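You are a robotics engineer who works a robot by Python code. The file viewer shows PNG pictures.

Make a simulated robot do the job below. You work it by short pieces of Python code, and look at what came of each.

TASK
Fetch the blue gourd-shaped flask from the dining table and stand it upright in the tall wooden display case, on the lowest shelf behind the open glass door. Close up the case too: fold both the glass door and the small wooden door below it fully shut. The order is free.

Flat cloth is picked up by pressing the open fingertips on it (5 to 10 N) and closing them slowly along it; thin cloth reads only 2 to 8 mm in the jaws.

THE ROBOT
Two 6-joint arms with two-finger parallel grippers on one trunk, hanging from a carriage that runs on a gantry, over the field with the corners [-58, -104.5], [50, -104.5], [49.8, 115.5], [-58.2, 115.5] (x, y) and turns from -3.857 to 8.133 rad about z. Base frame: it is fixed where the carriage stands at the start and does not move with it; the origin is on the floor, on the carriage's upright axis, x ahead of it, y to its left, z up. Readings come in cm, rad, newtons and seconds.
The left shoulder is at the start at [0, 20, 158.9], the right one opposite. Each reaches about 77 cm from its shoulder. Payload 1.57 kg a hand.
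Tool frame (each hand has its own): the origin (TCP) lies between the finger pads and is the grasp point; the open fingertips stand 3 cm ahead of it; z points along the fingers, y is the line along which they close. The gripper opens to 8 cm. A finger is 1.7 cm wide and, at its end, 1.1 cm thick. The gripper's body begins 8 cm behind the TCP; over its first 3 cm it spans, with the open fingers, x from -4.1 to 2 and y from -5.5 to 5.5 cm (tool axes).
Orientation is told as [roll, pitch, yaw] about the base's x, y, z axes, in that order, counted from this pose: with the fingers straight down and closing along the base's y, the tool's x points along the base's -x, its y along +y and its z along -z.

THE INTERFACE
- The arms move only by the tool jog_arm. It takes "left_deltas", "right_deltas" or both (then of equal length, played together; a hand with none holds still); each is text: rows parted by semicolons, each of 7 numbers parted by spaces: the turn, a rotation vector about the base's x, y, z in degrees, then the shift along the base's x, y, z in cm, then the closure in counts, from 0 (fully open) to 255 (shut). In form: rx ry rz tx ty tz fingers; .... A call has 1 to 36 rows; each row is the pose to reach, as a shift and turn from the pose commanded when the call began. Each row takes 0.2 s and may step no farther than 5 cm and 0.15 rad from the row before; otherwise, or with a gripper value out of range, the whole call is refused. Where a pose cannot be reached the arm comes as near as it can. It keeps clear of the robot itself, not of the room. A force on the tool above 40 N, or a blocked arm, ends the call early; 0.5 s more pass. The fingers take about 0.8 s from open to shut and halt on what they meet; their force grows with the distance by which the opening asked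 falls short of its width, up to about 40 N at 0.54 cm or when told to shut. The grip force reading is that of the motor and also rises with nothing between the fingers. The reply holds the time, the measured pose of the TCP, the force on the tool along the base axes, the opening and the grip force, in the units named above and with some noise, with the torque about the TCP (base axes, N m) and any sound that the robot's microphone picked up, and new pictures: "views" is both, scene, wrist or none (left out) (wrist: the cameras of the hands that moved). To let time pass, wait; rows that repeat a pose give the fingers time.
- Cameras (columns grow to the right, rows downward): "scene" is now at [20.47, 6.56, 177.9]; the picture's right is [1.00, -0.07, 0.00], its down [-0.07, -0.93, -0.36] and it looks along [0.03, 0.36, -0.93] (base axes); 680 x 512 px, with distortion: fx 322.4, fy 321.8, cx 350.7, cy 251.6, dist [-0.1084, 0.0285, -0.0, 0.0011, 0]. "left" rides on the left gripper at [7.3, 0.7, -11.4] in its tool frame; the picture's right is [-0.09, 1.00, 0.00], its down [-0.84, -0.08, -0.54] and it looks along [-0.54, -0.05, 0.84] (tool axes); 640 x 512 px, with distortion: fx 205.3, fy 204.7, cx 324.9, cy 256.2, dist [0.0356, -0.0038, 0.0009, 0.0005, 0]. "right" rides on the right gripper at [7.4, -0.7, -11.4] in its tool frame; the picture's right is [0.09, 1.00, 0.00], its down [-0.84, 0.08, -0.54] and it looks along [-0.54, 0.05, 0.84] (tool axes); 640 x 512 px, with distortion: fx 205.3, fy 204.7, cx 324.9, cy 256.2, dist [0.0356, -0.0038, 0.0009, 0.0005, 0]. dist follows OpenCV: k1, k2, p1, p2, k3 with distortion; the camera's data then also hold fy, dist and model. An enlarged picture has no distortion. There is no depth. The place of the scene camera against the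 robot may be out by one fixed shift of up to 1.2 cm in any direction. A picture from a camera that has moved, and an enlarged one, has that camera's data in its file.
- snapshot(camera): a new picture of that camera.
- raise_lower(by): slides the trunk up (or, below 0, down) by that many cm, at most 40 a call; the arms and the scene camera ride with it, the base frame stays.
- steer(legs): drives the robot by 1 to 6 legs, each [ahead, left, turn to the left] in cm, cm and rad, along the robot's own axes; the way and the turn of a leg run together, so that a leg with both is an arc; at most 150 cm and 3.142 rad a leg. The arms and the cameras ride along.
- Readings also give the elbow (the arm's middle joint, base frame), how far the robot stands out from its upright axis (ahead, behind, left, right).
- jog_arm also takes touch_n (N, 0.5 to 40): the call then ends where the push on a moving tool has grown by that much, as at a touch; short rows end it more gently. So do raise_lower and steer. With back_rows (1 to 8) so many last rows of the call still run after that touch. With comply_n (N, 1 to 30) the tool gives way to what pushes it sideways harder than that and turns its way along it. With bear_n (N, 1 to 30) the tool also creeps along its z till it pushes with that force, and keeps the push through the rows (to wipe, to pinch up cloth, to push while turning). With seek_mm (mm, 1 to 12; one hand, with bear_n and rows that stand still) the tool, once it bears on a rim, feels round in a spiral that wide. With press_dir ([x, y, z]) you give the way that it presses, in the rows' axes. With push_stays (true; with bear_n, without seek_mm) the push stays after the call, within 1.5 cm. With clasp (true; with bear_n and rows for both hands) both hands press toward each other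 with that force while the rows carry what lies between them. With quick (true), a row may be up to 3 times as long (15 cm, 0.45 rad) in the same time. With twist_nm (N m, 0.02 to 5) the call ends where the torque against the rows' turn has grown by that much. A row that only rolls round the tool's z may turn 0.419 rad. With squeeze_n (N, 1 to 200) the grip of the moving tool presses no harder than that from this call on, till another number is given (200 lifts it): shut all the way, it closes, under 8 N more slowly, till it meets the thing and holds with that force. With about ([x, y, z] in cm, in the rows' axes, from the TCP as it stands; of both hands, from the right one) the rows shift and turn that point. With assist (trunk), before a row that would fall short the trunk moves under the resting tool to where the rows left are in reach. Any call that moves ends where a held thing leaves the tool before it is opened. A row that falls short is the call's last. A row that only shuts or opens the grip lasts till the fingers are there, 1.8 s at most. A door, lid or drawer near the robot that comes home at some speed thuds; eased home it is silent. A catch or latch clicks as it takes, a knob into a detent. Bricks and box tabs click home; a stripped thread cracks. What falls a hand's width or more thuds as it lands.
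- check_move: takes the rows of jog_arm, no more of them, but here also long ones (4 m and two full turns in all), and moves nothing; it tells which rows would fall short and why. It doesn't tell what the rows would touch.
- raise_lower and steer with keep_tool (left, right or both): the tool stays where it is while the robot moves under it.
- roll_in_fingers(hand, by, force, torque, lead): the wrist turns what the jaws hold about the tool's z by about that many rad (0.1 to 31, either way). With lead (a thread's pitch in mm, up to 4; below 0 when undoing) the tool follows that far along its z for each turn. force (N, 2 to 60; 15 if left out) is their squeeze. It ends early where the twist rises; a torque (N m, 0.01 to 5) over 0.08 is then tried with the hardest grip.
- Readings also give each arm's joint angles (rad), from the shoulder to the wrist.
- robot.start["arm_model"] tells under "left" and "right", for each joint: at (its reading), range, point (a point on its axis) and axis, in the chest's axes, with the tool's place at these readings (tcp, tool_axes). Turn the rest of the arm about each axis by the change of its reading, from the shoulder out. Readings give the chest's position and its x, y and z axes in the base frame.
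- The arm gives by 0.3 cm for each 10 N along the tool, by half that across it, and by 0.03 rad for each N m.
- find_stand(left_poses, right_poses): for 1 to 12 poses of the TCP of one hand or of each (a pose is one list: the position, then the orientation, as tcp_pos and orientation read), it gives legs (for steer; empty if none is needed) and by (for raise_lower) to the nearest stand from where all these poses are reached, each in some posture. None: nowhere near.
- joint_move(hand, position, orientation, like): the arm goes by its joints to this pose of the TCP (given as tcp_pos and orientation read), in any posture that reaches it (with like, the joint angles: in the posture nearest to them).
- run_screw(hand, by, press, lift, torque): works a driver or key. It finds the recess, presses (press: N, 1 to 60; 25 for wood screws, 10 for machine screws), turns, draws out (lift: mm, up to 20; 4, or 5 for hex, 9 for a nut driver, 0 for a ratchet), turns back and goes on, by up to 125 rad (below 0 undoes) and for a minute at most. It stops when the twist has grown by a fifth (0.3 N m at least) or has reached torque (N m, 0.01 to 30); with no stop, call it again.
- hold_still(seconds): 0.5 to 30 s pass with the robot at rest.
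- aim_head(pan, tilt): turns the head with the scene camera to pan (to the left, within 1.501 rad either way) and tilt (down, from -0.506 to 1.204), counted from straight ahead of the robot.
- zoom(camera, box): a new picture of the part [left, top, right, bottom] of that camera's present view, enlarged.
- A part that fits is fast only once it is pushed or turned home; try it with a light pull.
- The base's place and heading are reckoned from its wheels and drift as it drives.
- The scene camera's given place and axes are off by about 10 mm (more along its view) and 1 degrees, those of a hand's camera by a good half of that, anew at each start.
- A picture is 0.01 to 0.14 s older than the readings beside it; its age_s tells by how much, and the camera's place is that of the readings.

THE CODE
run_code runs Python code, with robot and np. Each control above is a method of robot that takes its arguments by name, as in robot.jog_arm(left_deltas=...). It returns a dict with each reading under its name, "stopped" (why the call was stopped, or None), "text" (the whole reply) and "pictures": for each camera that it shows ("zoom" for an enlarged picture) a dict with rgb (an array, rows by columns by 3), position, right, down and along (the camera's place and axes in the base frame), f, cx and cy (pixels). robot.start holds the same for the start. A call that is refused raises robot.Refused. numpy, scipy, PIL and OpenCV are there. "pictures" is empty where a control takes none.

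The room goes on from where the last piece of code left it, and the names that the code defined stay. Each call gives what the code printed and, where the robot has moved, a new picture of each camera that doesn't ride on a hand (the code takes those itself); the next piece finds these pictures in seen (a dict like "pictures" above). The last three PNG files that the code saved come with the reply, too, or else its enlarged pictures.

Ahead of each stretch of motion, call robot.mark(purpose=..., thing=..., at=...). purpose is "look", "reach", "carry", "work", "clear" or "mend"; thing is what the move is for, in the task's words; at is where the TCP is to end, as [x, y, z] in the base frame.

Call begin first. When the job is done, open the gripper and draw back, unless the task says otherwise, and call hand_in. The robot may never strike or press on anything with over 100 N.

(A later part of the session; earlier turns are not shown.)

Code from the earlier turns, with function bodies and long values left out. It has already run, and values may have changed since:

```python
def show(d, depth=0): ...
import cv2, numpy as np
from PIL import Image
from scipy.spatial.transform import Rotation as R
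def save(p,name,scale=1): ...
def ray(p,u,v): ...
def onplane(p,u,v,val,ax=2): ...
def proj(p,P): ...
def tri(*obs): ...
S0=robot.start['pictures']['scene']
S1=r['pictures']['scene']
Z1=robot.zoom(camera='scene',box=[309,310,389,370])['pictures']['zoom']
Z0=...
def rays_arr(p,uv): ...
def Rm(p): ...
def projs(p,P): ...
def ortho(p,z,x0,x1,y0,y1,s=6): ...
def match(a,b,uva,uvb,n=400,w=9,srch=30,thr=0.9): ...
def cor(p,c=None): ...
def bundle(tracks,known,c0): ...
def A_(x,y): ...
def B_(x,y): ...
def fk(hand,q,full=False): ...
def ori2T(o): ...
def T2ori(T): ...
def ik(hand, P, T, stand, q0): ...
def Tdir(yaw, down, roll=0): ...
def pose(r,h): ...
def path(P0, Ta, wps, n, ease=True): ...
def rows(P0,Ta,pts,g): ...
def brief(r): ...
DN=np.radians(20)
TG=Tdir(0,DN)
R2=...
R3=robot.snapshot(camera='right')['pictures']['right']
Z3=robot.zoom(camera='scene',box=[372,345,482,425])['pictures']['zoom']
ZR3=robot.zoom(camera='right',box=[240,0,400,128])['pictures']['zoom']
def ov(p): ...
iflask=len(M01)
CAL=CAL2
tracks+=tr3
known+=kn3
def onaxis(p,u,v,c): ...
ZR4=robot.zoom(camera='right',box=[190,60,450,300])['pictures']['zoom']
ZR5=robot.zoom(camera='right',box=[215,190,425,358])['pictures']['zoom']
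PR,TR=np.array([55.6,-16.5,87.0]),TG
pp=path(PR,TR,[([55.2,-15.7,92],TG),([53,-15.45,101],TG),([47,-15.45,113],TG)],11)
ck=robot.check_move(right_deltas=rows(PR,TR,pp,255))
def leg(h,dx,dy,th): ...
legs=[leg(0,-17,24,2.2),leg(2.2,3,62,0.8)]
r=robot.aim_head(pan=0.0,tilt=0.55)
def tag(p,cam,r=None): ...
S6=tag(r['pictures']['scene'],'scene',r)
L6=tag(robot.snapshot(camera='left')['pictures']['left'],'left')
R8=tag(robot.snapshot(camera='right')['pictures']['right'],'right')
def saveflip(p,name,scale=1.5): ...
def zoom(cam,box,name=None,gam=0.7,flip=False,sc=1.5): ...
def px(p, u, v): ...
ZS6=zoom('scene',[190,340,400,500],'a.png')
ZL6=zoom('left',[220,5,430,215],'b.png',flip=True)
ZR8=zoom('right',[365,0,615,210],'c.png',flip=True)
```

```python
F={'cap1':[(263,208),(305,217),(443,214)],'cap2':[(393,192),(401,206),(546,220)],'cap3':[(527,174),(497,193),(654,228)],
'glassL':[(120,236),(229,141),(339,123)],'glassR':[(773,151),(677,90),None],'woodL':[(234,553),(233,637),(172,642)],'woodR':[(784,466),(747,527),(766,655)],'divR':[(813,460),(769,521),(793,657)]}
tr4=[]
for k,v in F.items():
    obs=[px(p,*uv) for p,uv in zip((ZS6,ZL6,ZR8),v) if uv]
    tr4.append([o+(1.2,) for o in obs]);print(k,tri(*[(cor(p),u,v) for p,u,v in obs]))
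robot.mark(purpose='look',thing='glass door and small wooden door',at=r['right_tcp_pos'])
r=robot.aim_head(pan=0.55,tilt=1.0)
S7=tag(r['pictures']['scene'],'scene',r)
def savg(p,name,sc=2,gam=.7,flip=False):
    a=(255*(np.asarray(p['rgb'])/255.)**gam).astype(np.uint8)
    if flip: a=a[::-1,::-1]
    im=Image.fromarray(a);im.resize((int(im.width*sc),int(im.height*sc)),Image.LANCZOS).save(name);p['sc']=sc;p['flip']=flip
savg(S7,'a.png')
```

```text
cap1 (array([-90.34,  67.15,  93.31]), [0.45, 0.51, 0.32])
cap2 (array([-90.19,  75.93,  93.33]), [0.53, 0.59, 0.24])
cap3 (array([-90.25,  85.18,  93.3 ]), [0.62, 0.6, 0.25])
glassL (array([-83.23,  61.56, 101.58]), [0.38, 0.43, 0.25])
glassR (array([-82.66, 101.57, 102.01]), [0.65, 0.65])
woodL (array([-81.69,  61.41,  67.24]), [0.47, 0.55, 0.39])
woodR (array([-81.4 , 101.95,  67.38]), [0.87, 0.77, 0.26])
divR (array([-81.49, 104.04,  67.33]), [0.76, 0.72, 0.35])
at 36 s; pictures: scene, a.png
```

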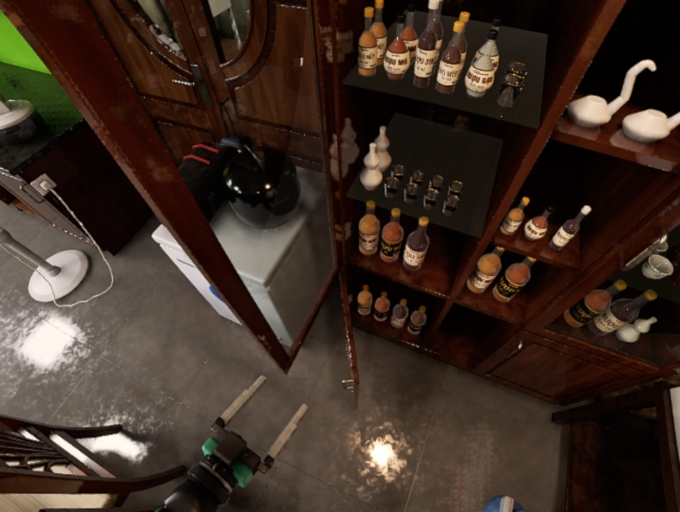

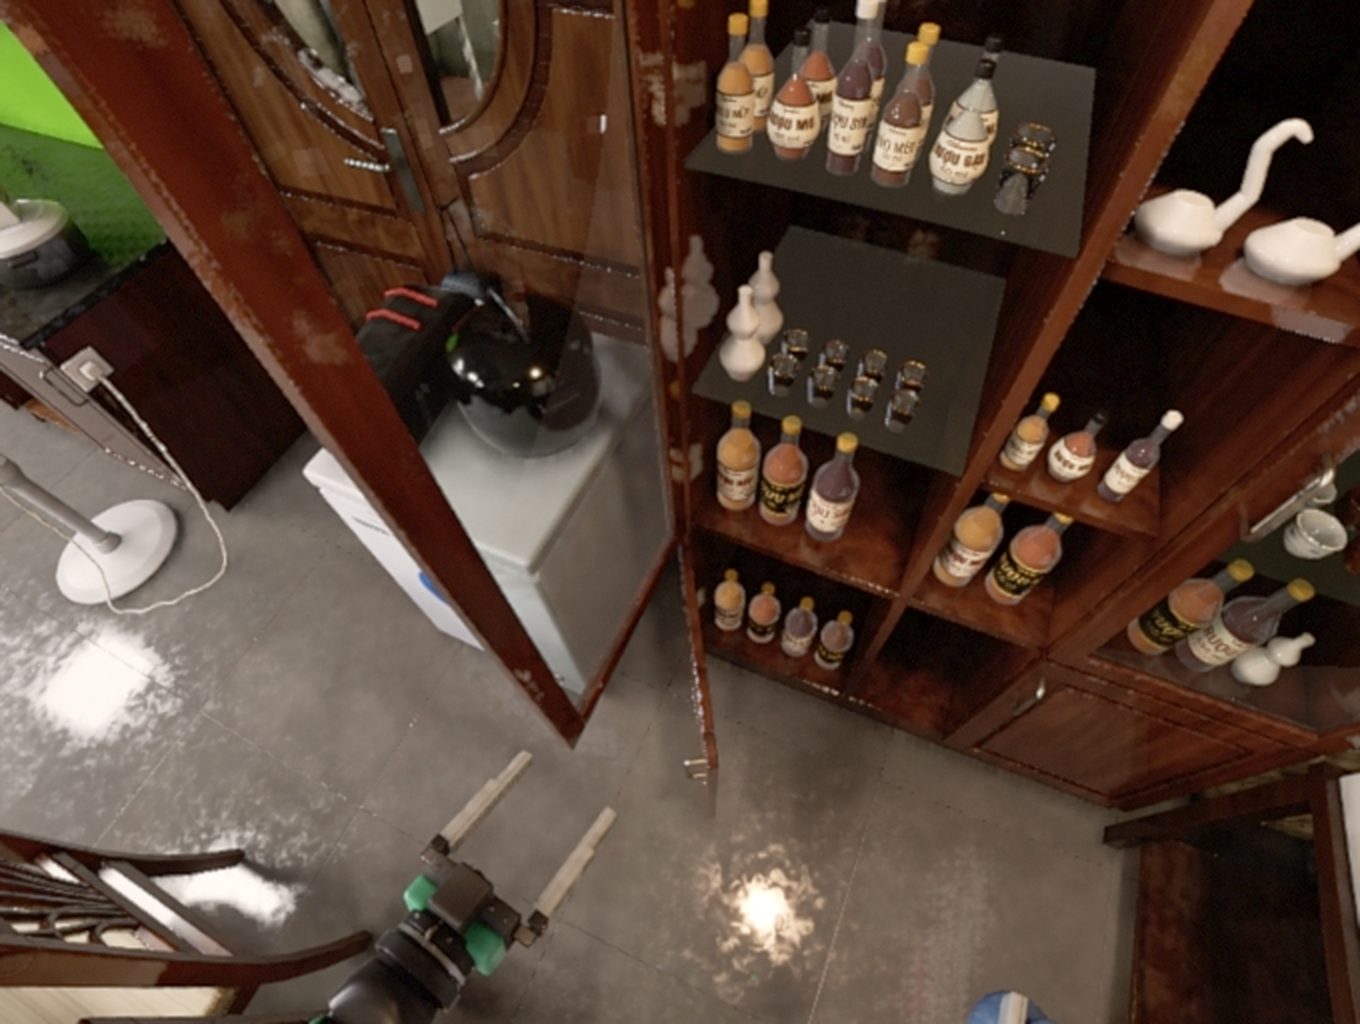

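```python
ZS7=zoom('scene',[260,250,420,410],'a.png')
ZS7b=zoom('scene',[330,170,520,340],'b.png')
ZS7c=zoom('scene',[470,290,680,440],'c.png')
s7=cor(S7)
for nm,(u,v) in dict(gfree=(573,746),ghinge=(680,540),lfree=(713,767),lhinge=(683,548)).items():
    print(nm,[onplane(s7,u/2,v/2,z) for z in (63,66)])
s0=cor(S0);print(tri((s7,713/2,767/2),(s0,388/2,397/2)))
```

```text
gfree [array([-36.57,  59.28,  63.  ]), array([-36.19,  60.12,  66.  ])]
ghinge [array([-79.37,  59.44,  63.  ]), array([-77.81,  60.27,  66.  ])]
lfree [array([-42.63,  81.67,  63.  ]), array([-42.08,  81.88,  66.  ])]
lhinge [array([-77.96,  60.71,  63.  ]), array([-76.44,  61.5 ,  66.  ])]
(array([-41.41,  82.19,  66.86]), [0.56, 0.56])
at 36 s; pictures: a.png, b.png, c.png
```

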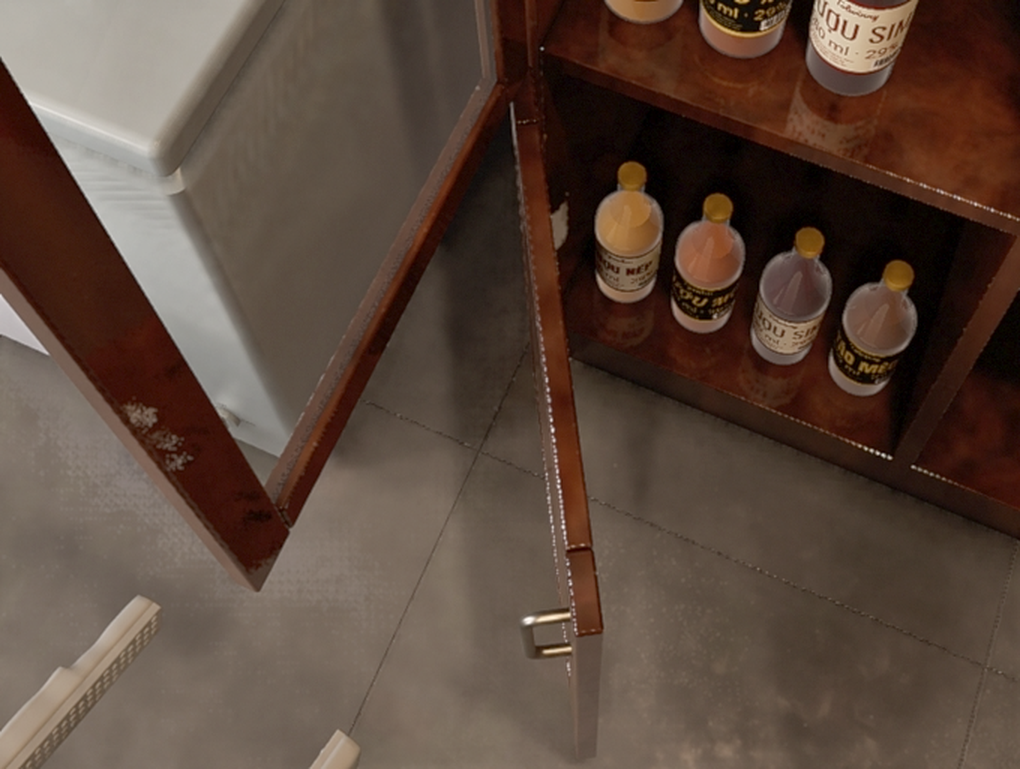

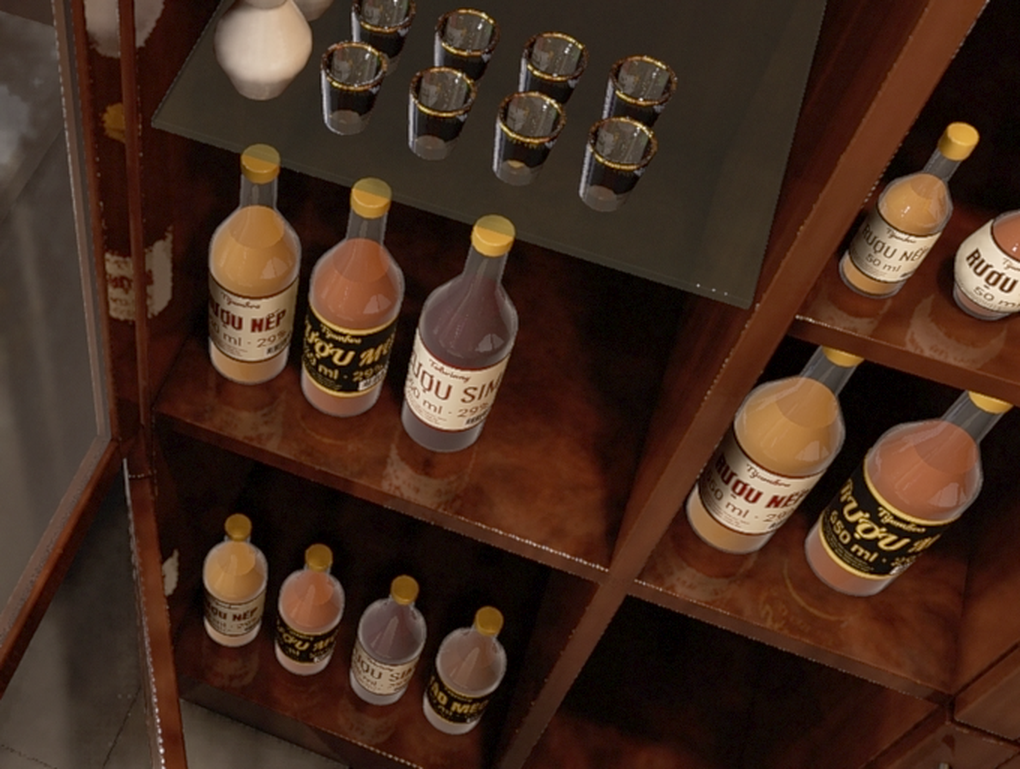

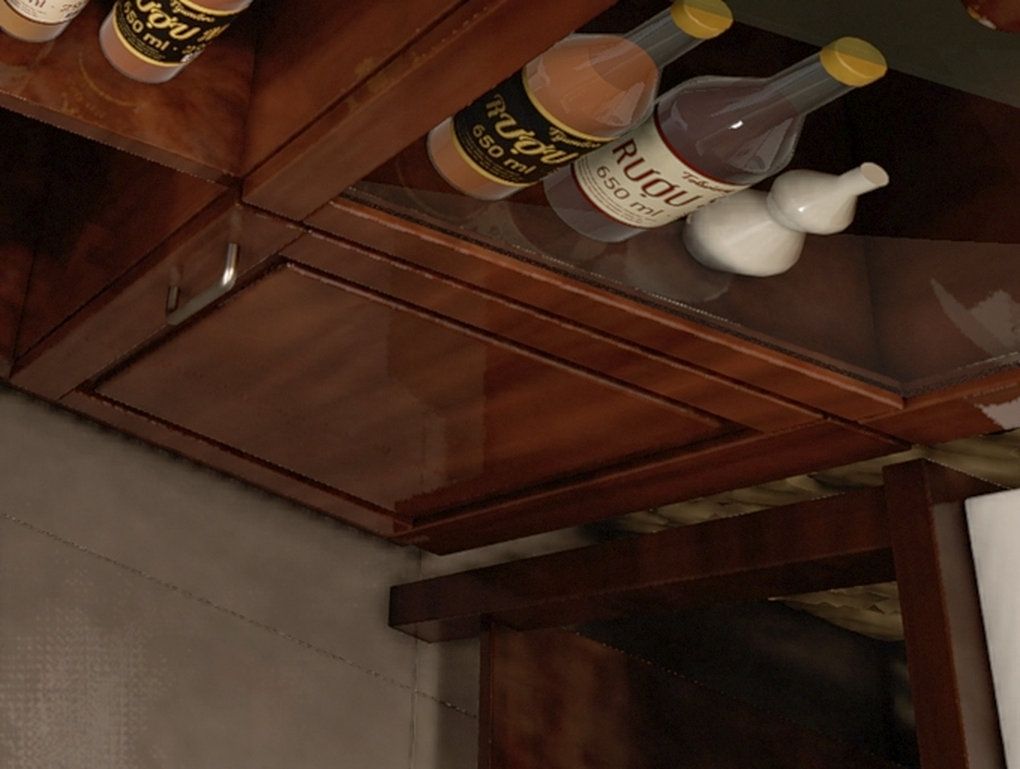

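```python
F7={'cap1':(260,157),'cap2':(372,191),'cap3':(493,229),'glassL':(152,124),'glassR':(751,306),'woodL':(156,410),'woodR':(611,571),'divR':(636,581)}
for t,k in zip(tr4,F): t.append(px(ZS7b,*F7[k])+(1.2,))
tracks[iflask]=[(Z0,366,307,2),(Z1,332,194,3),(Z3,186,131,2),(ZR3,308,443,2),(ZR4,310,424,2),(ZR5,575/2,850/2,3)]
kn4=[(ZR5,991/2,236/2,PG0+TG0@[0,4,3],5),(ZR5,281/2,170/2,PG0+TG0@[0,-4,3],5)] if False else []
P5=np.array([55.35,-16.19,86.29]);T5=ori2T([0.008,-1.217,-0.014])
kn4=[(ZR5,991/2,236/2,P5+T5@[0,4,3],6),(ZR5,281/2,170/2,P5+T5@[0,-4,3],6)]
CAL3,(Xs,out)=bundle(tracks+tr4,known+kn4,CAL)
print(CAL3)
for k,X in zip(F,Xs[-8:]): print(k,X)
print('flask top',Xs[iflask]);n=sum(len(t) for t in tr4);nk=len(known+kn4)
print(np.array(out[-n-nk:-nk]).round(1).tolist());print(np.array(out[-nk:]).round(1).tolist())
```

```text
[-0.7  -0.16 -2.1   0.95 -0.18  0.79 -0.25  0.04  0.69  0.4   0.89  0.37
  0.36  0.81  1.48 -0.09  0.53 -0.32  0.44  0.51  0.39]
cap1 [-90.87  66.54  93.31]
cap2 [-90.86  75.3   93.3 ]
cap3 [-90.93  84.5   93.24]
glassL [-83.62  61.06 101.65]
glassR [-83.72 101.13 101.63]
woodL [-82.22  60.98  67.19]
woodR [-82.4  101.44  67.08]
divR [-82.43 103.56  67.05]
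flask top [ 55.78 -16.31  92.05]
[[-0.3, 0.3], [0.3, -0.2], [-0.0, 0.2], [0.5, -0.1], [-0.1, -0.1], [0.8, 0.6], [0.3, -0.6], [0.4, 0.3], [-0.2, 0.1], [0.9, 0.1], [1.7, -0.6], [1.1, 0.1], [0.2, 0.3], [0.5, 0.1], [-0.4, -0.0], [-0.0, -0.2], [0.6, -0.6], [0.9, 0.3], [-0.6, 0.6], [1.0, 0.0], [-1.2, -0.3], [-2.6, 1.6], [-1.3, -0.3], [1.2, -0.9], [1.0, -0.1], [2.3, -0.2], [-0.4, 0.4], [0.4, -0.1], [0.0, -0.7], [1.2, 0.3], [0.1, -0.0]]
[[-1.9, 1.0], [-2.2, 0.3], [1.5, 1.6], [0.3, 2.8], [0.8, 0.6], [0.4, 0.8], [-0.8, -0.3], [-0.1, 0.4], [0.0, -0.0], [-0.4, -0.4], [-0.9, 0.9], [1.3, 1.1]]
at 36 s; pictures: none, as the robot has not moved
```

```python
CAL=CAL3;tracks+=tr4;known+=kn4
def C(p,u,v):
    p,u,v=px(p,u,v);return cor(p),u,v
for nm,(u,v),zs in [('lower top outer-free',(578,634),(65,66)),('lower top inner-free',(602,632),(65,66)),('lower stile joint',(579,549),(65,66)),('lower hinge outer',(511,103),(65,66)),('lower rail joint',(526,122),(65,66)),('lower handle',(527,622),(58,60)),
   ('glass bottom inner-free',(259,590),(65.5,66.5)),('glass bottom stile',(290,531),(65.5,66.5))]:
    print(nm,[onplane(*C(ZS7,u,v),z) for z in zs])
for nm,(u,v) in dict(gapL=(243,201),stile=(306,228),stile2=(828,415),gapR=(911,443),hand_top=(233,246),hand_bot=(173,290),botL=(12,378),panel=(285,262)).items():
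    print('closed right door',nm,[onplane(*C(ZS7c,u,v),x,0) for x in (-80.3,)])
ZL7=zoom('left',[400,170,560,380],'a.png',flip=True)
ZR9=zoom('right',[480,100,640,330],'b.png',flip=True)
TW=Tdir(np.pi,DN)
def sim(hand,pts,stand,q,verbose=True):
    for P,T in pts:
        q,e,p=ik(hand,P,T,stand,q)
        if verbose: print(P,q[[0,1,3,4,5,6]],round(e,2),'elb',p[3],'wr',p[5])
    return q
stP=(-38,95,np.pi,119)
q=np.array(r['right_joint angles']);P,T=fk('right',q);Rz=R.from_euler('z',np.pi).as_matrix();P=Rz@P+[-38,95,119];T=Rz@T
q=sim('right',path(P,T,[([-71,104,81],TW),([-76,94.8,79.5],TW)],9)+path(np.array([-76,94.8,79.5]),TW,[([-90,94.8,79],TW)],4),stP,q)
```

```text
lower top outer-free [array([-42.06,  81.11,  65.  ]), array([-41.88,  81.19,  66.  ])]
lower top inner-free [array([-42.81,  82.55,  65.  ]), array([-42.62,  82.61,  66.  ])]
lower stile joint [array([-47.17,  79.03,  65.  ]), array([-46.95,  79.13,  66.  ])]
lower hinge outer [array([-77.75,  60.09,  65.  ]), array([-77.24,  60.36,  66.  ])]
lower rail joint [array([-76.59,  61.95,  65.  ]), array([-76.09,  62.21,  66.  ])]
lower handle [array([-42.62,  76.89,  58.  ]), array([-42.28,  77.11,  60.  ])]
glass bottom inner-free [array([-36.07,  60.13,  65.5 ]), array([-35.95,  60.41,  66.5 ])]
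glass bottom stile [array([-40.33,  60.17,  65.5 ]), array([-40.17,  60.45,  66.5 ])]
closed right door gapL [array([-80.3 , 128.43,  67.21])]
closed right door stile [array([-80.3 , 133.47,  66.56])]
closed right door stile2 [array([-80.3 , 169.29,  66.9 ])]
closed right door gapR [array([-80.3 , 174.29,  67.19])]
closed right door hand_top [array([-80.3 , 131.08,  59.23])]
closed right door hand_bot [array([-80.3 , 131.15,  46.73])]
closed right door botL [array([-80.3 , 128.34,   8.19])]
closed right door panel [array([-80.3 , 134.97,  59.79])]
[-67.23 113.63  87.46] [-0.18 -0.64  2.46 -0.29 -0.62  0.31] 0.0 elb [-22.83 117.65  92.71] wr [-46.09 113.52  95.17]
[-67.82 111.81  85.7 ] [-0.36 -0.6   2.37 -0.58 -0.65  0.61] 0.0 elb [-24.46 120.01  92.18] wr [-46.68 111.72  93.41]
[-68.68 109.5   83.8 ] [-0.52 -0.54  2.26 -0.8  -0.72  0.86] 0.0 elb [-26.98 121.34  91.32] wr [-47.54 109.44  91.51]
[-69.77 106.83  82.12] [-0.65 -0.46  2.15 -0.93 -0.8   1.01] 0.0 elb [-29.79 121.26  90.34] wr [-48.63 106.8   89.82]
[-71.01 103.98  80.99] [-0.75 -0.36  2.04 -1.   -0.86  1.09] 0.0 elb [-32.44 120.1   89.49] wr [-49.87 103.98  88.69]
[-72.39 101.14  80.29] [-0.81 -0.26  1.94 -1.03 -0.91  1.14] 0.0 elb [-34.82 118.28  88.88] wr [-51.24 101.14  87.99]
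[-73.81  98.54  79.8 ] [-0.84 -0.17  1.83 -1.05 -0.94  1.17] 0.0 elb [-36.86 116.24  88.58] wr [-52.66  98.54  87.49]
[-75.06  96.37  79.56] [-0.86 -0.09  1.74 -1.07 -0.95  1.19] 0.0 elb [-38.49 114.38  88.54] wr [-53.92  96.37  87.25]
[-76.   94.8  79.5] [-0.87 -0.03  1.68 -1.08 -0.96  1.2 ] 0.0 elb [-39.65 112.99  88.64] wr [-54.86  94.8   87.2 ]
[-78.78  94.8   79.4 ] [-0.8   0.04  1.6  -1.05 -0.89  1.17] 0.0 elb [-41.11 111.77  88.86] wr [-57.63  94.8   87.1 ]
[-83.    94.8   79.25] [-0.7   0.14  1.46 -1.03 -0.79  1.15] 0.0 elb [-43.82 110.04  89.5 ] wr [-61.86  94.8   86.95]
[-87.22  94.8   79.1 ] [-0.62  0.26  1.29 -1.03 -0.69  1.15] 0.0 elb [-47.04 108.47  90.64] wr [-66.08  94.8   86.8 ]
[-90.   94.8  79. ] [-0.58  0.35  1.14 -1.07 -0.63  1.19] 0.0 elb [-49.43 107.49  91.76] wr [-68.86  94.8   86.7 ]
at 36 s; pictures: a.png, b.png
```

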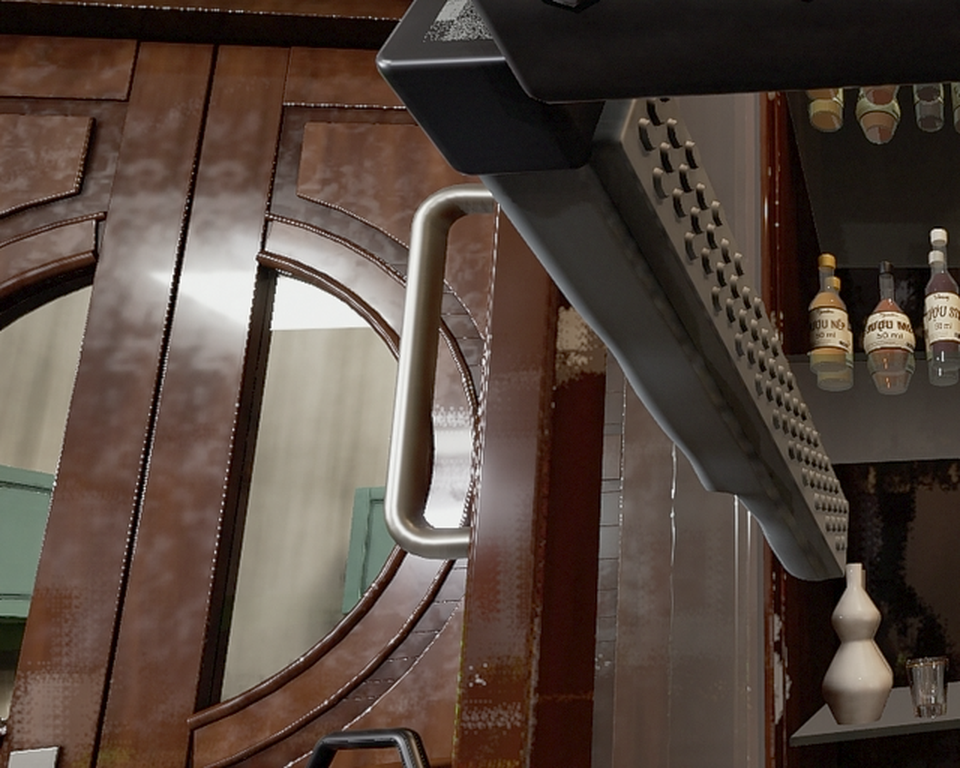

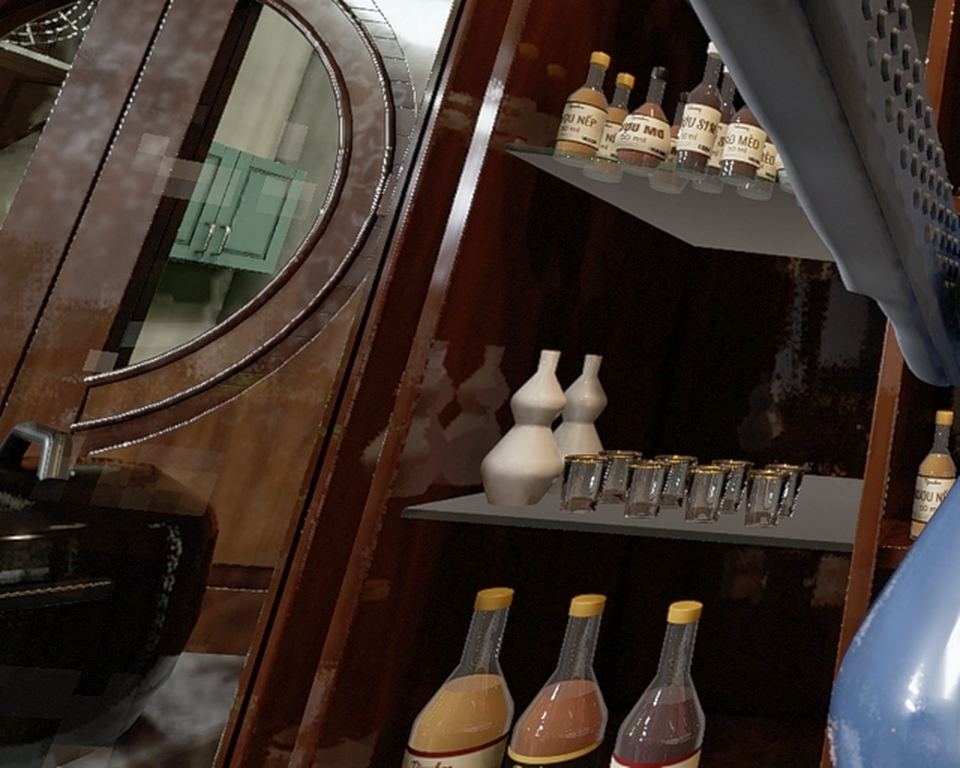

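```python
stP=(-34,92,np.pi,117.5)
q=np.array(r['right_joint angles']);P,T=fk('right',q);P=Rz@P+[-34,92,117.5];T=Rz@T
q=sim('right',path(P,T,[([-70,101,81.5],TW),([-76,94.8,80],TW)],7)+path(np.array([-76,94.8,80]),TW,[([-89.5,94.8,79],TW),([-89.5,94.8,77.5],TW)],4),stP,q)
ch=r['chest position'];h=r['robot x, y, heading'][2]
lg=leg(h,-34-ch[0],92-ch[1],np.pi-h);print(lg)
robot.mark(purpose='carry',thing='blue gourd-shaped flask',at=[-63,112,87])
r=robot.steer(legs=[lg]);print(r['stopped'],r['chest position'],r['robot x, y, heading'])
S8=tag(r['pictures']['scene'],'scene',r)
if r['stopped'] is None:
    r=robot.raise_lower(by=-31.5)
brief(r)
S9=tag(robot.snapshot(camera='scene')['pictures']['scene'],'scene',r);savg(S9,'a.png')
L9=tag(robot.snapshot(camera='left')['pictures']['left'],'left');R9=tag(robot.snapshot(camera='right')['pictures']['right'],'right')
savg(L9,'b.png',flip=True);savg(R9,'c.png',flip=True)
```

```text
[-63.76 110.14  86.12] [-0.22 -0.61  2.45 -0.35 -0.66  0.36] 0.0 elb [-19.63 115.15  90.82] wr [-42.63 110.04  93.84]
[-65.24 107.62  84.56] [-0.41 -0.54  2.35 -0.61 -0.72  0.63] 0.0 elb [-22.46 117.    89.75] wr [-44.11 107.54  92.27]
[-67.27 104.61  82.95] [-0.55 -0.43  2.23 -0.76 -0.79  0.8 ] 0.0 elb [-25.93 116.88  88.53] wr [-46.13 104.57  90.65]
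[-69.62 101.48  81.66] [-0.63 -0.3   2.09 -0.84 -0.84  0.88] 0.0 elb [-29.3  115.37  87.59] wr [-48.48 101.47  89.36]
[-72.08  98.61  80.79] [-0.67 -0.18  1.95 -0.88 -0.86  0.93] 0.0 elb [-32.31 113.29  87.11] wr [-50.94  98.61  88.48]
[-74.35  96.33  80.24] [-0.68 -0.08  1.83 -0.9  -0.85  0.97] 0.0 elb [-34.8  111.31  87.05] wr [-53.21  96.33  87.94]
[-76.   94.8  80. ] [-0.69 -0.    1.74 -0.92 -0.85  0.99] 0.0 elb [-36.52 109.89  87.21] wr [-54.86  94.8   87.7 ]
[-81.11  94.8   79.97] [-0.58  0.13  1.57 -0.87 -0.75  0.93] 0.0 elb [-40.15 107.89  87.94] wr [-59.97  94.8   87.66]
[-86.68  94.8   79.75] [-0.5   0.3   1.32 -0.86 -0.63  0.94] 0.0 elb [-44.76 106.1   89.6 ] wr [-65.54  94.8   87.45]
[-89.32  94.8   79.24] [-0.47  0.4   1.15 -0.92 -0.56  1.01] 0.0 elb [-47.25 105.31  90.88] wr [-68.18  94.8   86.94]
[-89.5  94.8  77.5] [-0.46  0.42  1.03 -1.05 -0.51  1.16] 0.0 elb [-47.8  105.06  91.23] wr [-68.36  94.8   85.2 ]
[37.88134670904013, 1.31395138132539, 0.13959265358979334]
None [-34.2, 92.09, 148.98] [-33.75, 92.23, 3.134]
stopped None
time_s 42.8
left_tcp_pos [-59.45, 72.16, 81.68]
left_orientation [0.001, -1.215, 3.139]
left_wrist_force [-0.3, 0.2, -0.1]
left_opening 8.0
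left_elbow [-15.01, 71.43, 94.08]
right_tcp_pos [-63.09, 112.11, 87.32]
right_orientation [0.003, -1.221, 3.13]
right_wrist_force [-0.5, 0.4, -2.3]
right_moment [0.03, -0.01, -0.01]
right_opening 4.45
right_finger_force 17.6
right_elbow [-18.2, 112.11, 91.82]
robot x, y, heading [-33.79, 92.23, 3.134]
chest position [-34.28, 92.09, 117.89]
stands out [32.0, 25.3, 26.5, 26.4]
at 43 s; pictures: scene, a.png, b.png, c.png
```

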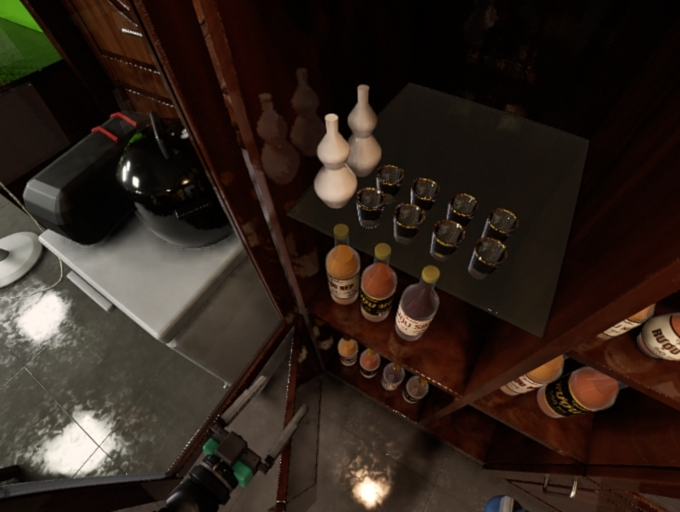

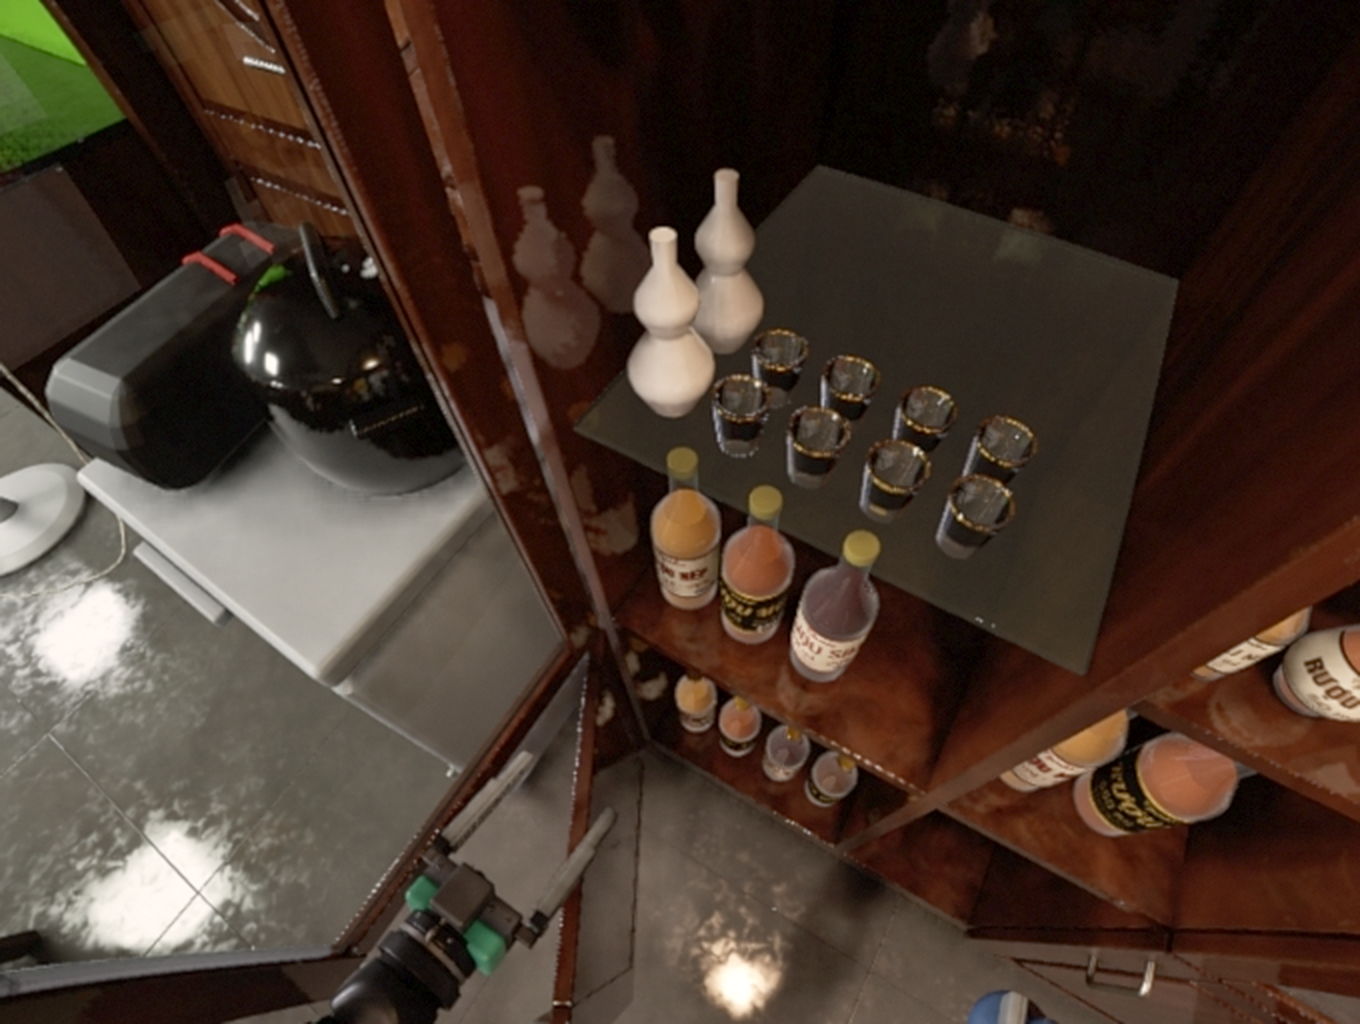

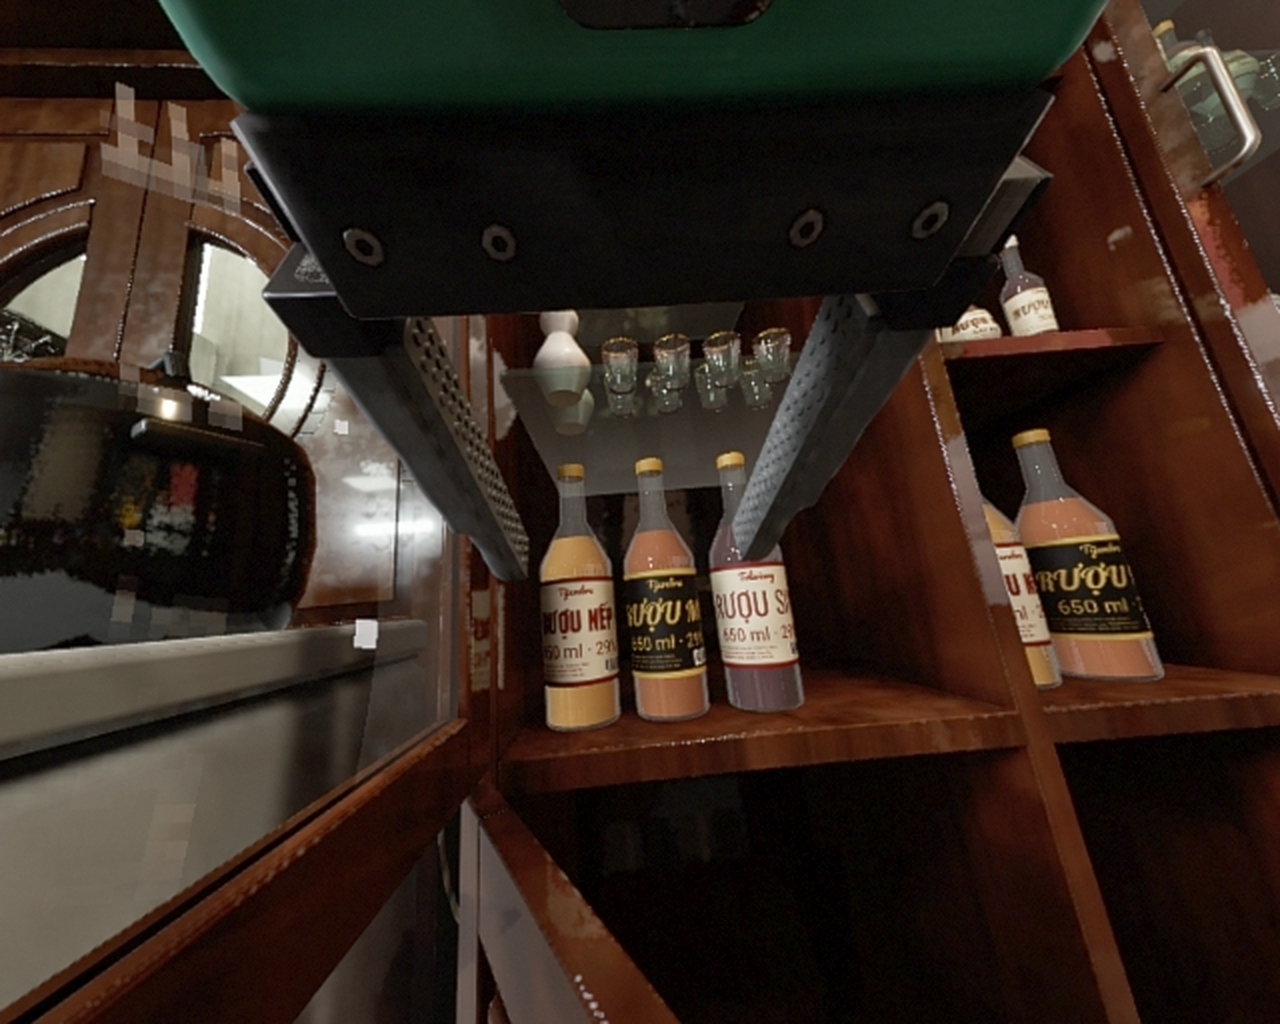

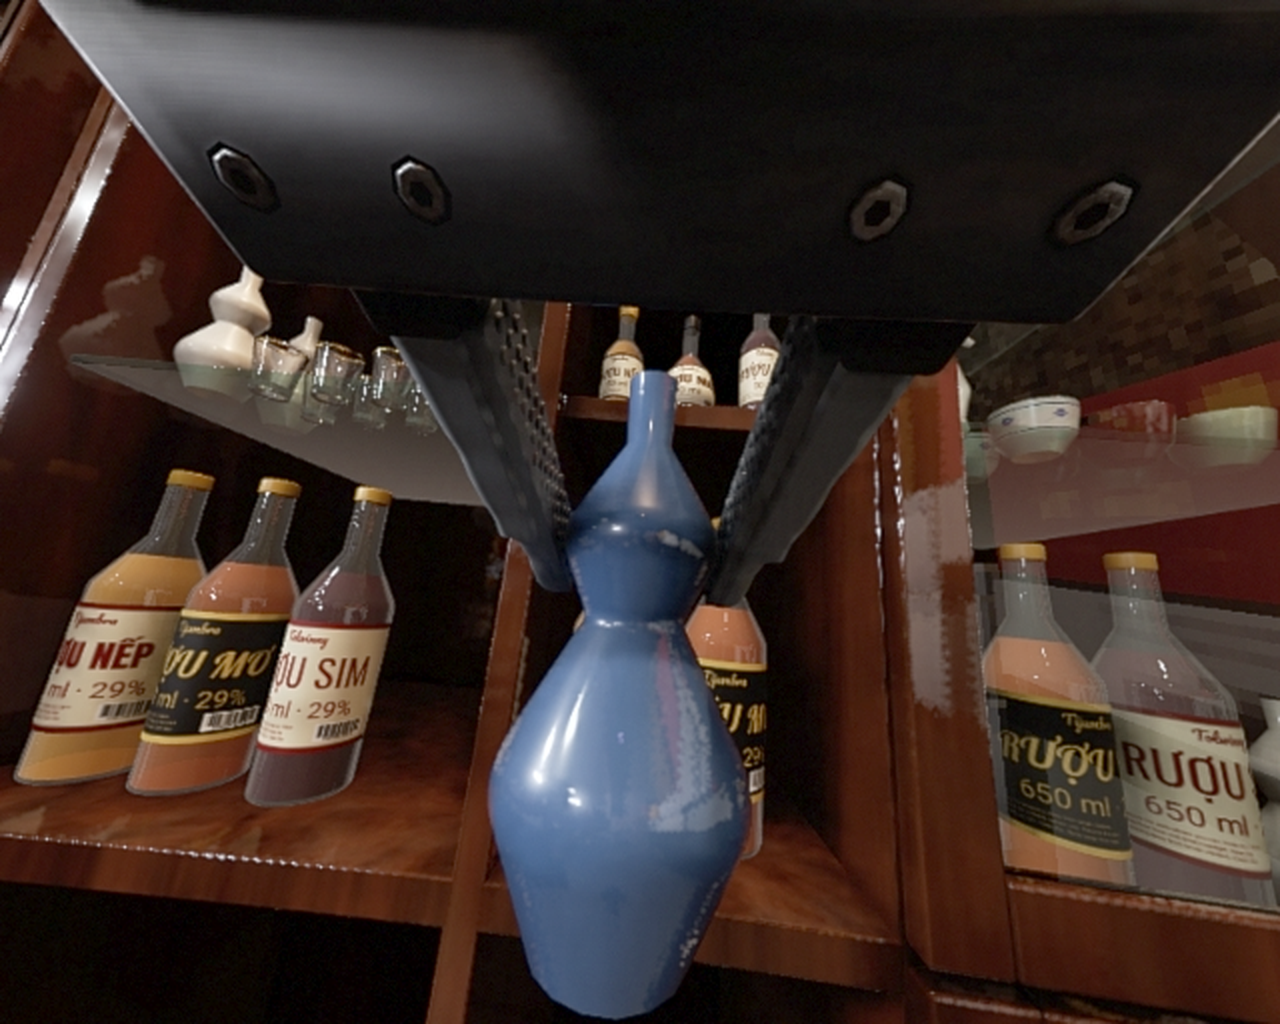

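```python
F9={'cap1':[(683,459),(572,466),(191,473)],'cap2':[(765,498),(649,460),(280,481)],'cap3':[(862,546),(730,454),(373,489)],
'glassL':[(576,429),(500,371),(72,358)],'woodL':[(613,621),(499,762),None],'woodR':[(925,795),(1016,712),(452,880)],'divR':[None,(1043,708),(485,884)]}
for k,v in F9.items():
    print(k,tri(*[C(p,*uv) for p,uv in zip((S9,L9,R9),v) if uv]))
ZS9=zoom('scene',[255,290,395,400],'a.png')
ZL9=zoom('left',[340,0,480,180],'b.png',flip=True)
ZS9b=zoom('scene',[140,400,340,512],'c.png')
```

```text
cap1 (array([-89.91,  67.1 ,  94.03]), [0.42, 0.59, 0.52])
cap2 (array([-89.98,  75.59,  93.99]), [0.45, 0.61, 0.33])
cap3 (array([-89.95,  84.73,  93.89]), [0.38, 0.51, 0.22])
glassL (array([-83.23,  61.59, 101.87]), [0.34, 0.41, 0.51])
woodL (array([-81.64,  61.37,  67.99]), [0.23, 0.23])
woodR (array([-81.81, 101.47,  67.62]), [0.3, 0.29, 0.27])
divR (array([-81.55, 103.73,  67.78]), [0.27, 0.27])
at 43 s; pictures: a.png, b.png, c.png
```

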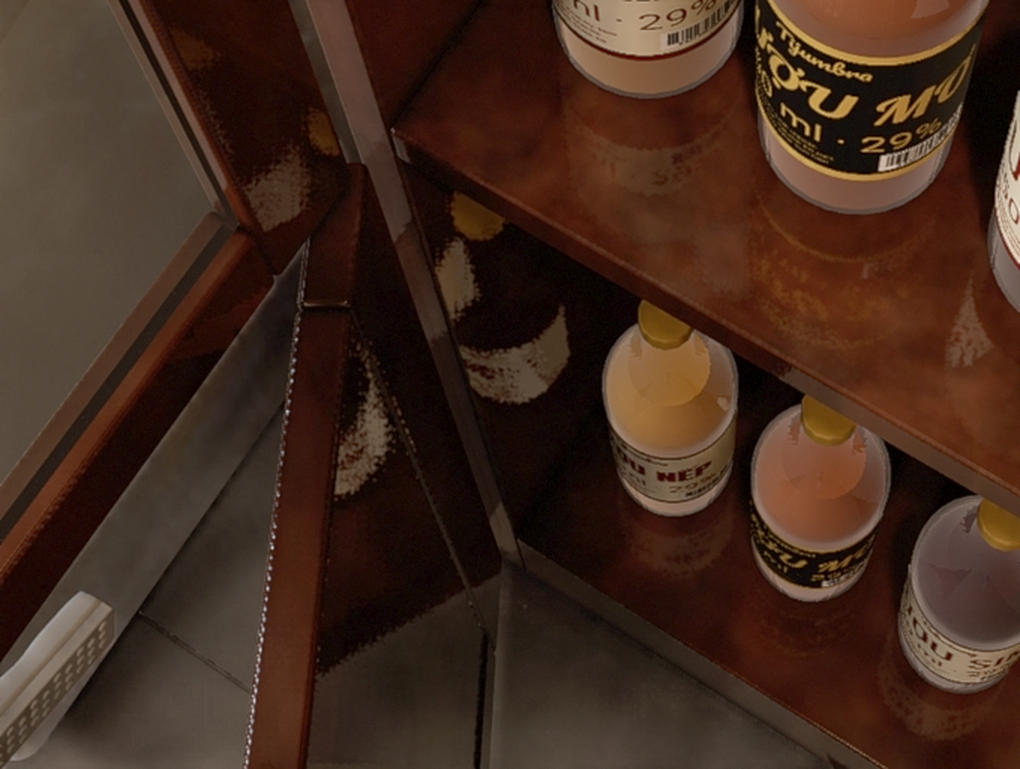

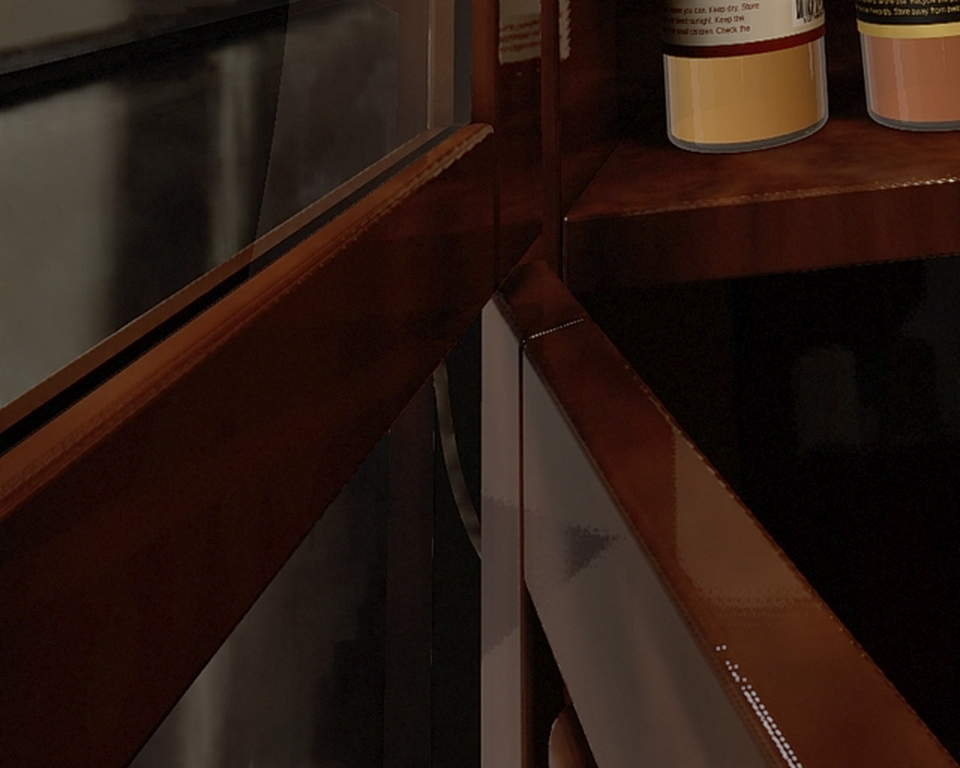

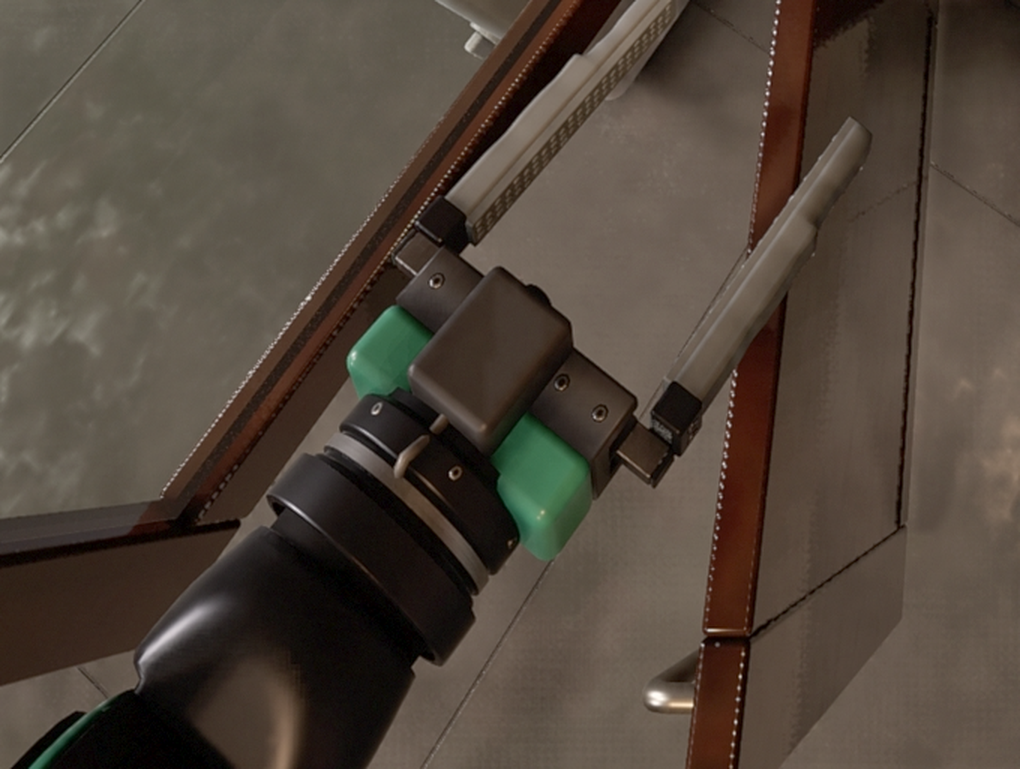

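```python
PR,TR=pose(r,'right')
TWg=R.from_euler('z',np.pi).as_matrix()@ori2T([0.004,-1.218,0])
pp=path(PR,TR,[([-69,101,82.5],TWg),([-75,95.3,80.7],TWg),([-80,94.9,80.4],TWg),([-89.5,94.9,80.2],TWg)],17)
ck=robot.check_move(right_deltas=rows(PR,TR,pp,255));print(ck['text'])
print(np.array([p for p,_ in pp]))
if 'every row' in ck['text']:
    robot.mark(purpose='carry',thing='blue gourd-shaped flask',at=[-89.5,94.9,78])
    r=robot.jog_arm(right_deltas=rows(PR,TR,pp,255),views='wrist');brief(r)
    R10=tag(r['pictures']['right'],'right');savg(R10,'a.png',flip=True,sc=1.5)
    ZL10=zoom('left',[100,130,300,330],'b.png',flip=True)
```

```text
every row is in reach
[[-63.45 110.99  86.78]
 [-63.96 109.63  86.13]
 [-64.65 108.05  85.4 ]
 [-65.55 106.3   84.62]
 [-66.64 104.43  83.82]
 [-67.92 102.49  83.05]
 [-69.37 100.5   82.33]
 [-71.1   98.21  81.62]
 [-73.11  96.18  81.02]
 [-75.34  95.25  80.67]
 [-77.95  94.97  80.49]
 [-80.51  94.9   80.38]
 [-82.83  94.9   80.31]
 [-84.91  94.9   80.26]
 [-86.73  94.9   80.22]
 [-88.27  94.9   80.2 ]
 [-89.5   94.9   80.2 ]]
stopped None
time_s 46.8
left_tcp_pos [-59.47, 72.19, 81.63]
left_orientation [0.003, -1.216, 3.139]
left_wrist_force [0.2, -0.3, -0.4]
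left_opening 8.0
left_elbow [-15.16, 71.61, 94.14]
right_tcp_pos [-89.34, 94.81, 80.25]
right_orientation [0.005, -1.211, -3.141]
right_wrist_force [0.2, -0.5, -2.1]
right_moment [-0.01, 0.01, -0.01]
right_opening 4.45
right_finger_force 18.3
right_elbow [-47.29, 105.6, 90.84]
robot x, y, heading [-33.79, 92.23, 3.134]
chest position [-34.26, 92.09, 117.89]
stands out [58.2, 25.3, 26.5, 28.4]
at 47 s; pictures: scene, a.png, b.png
```

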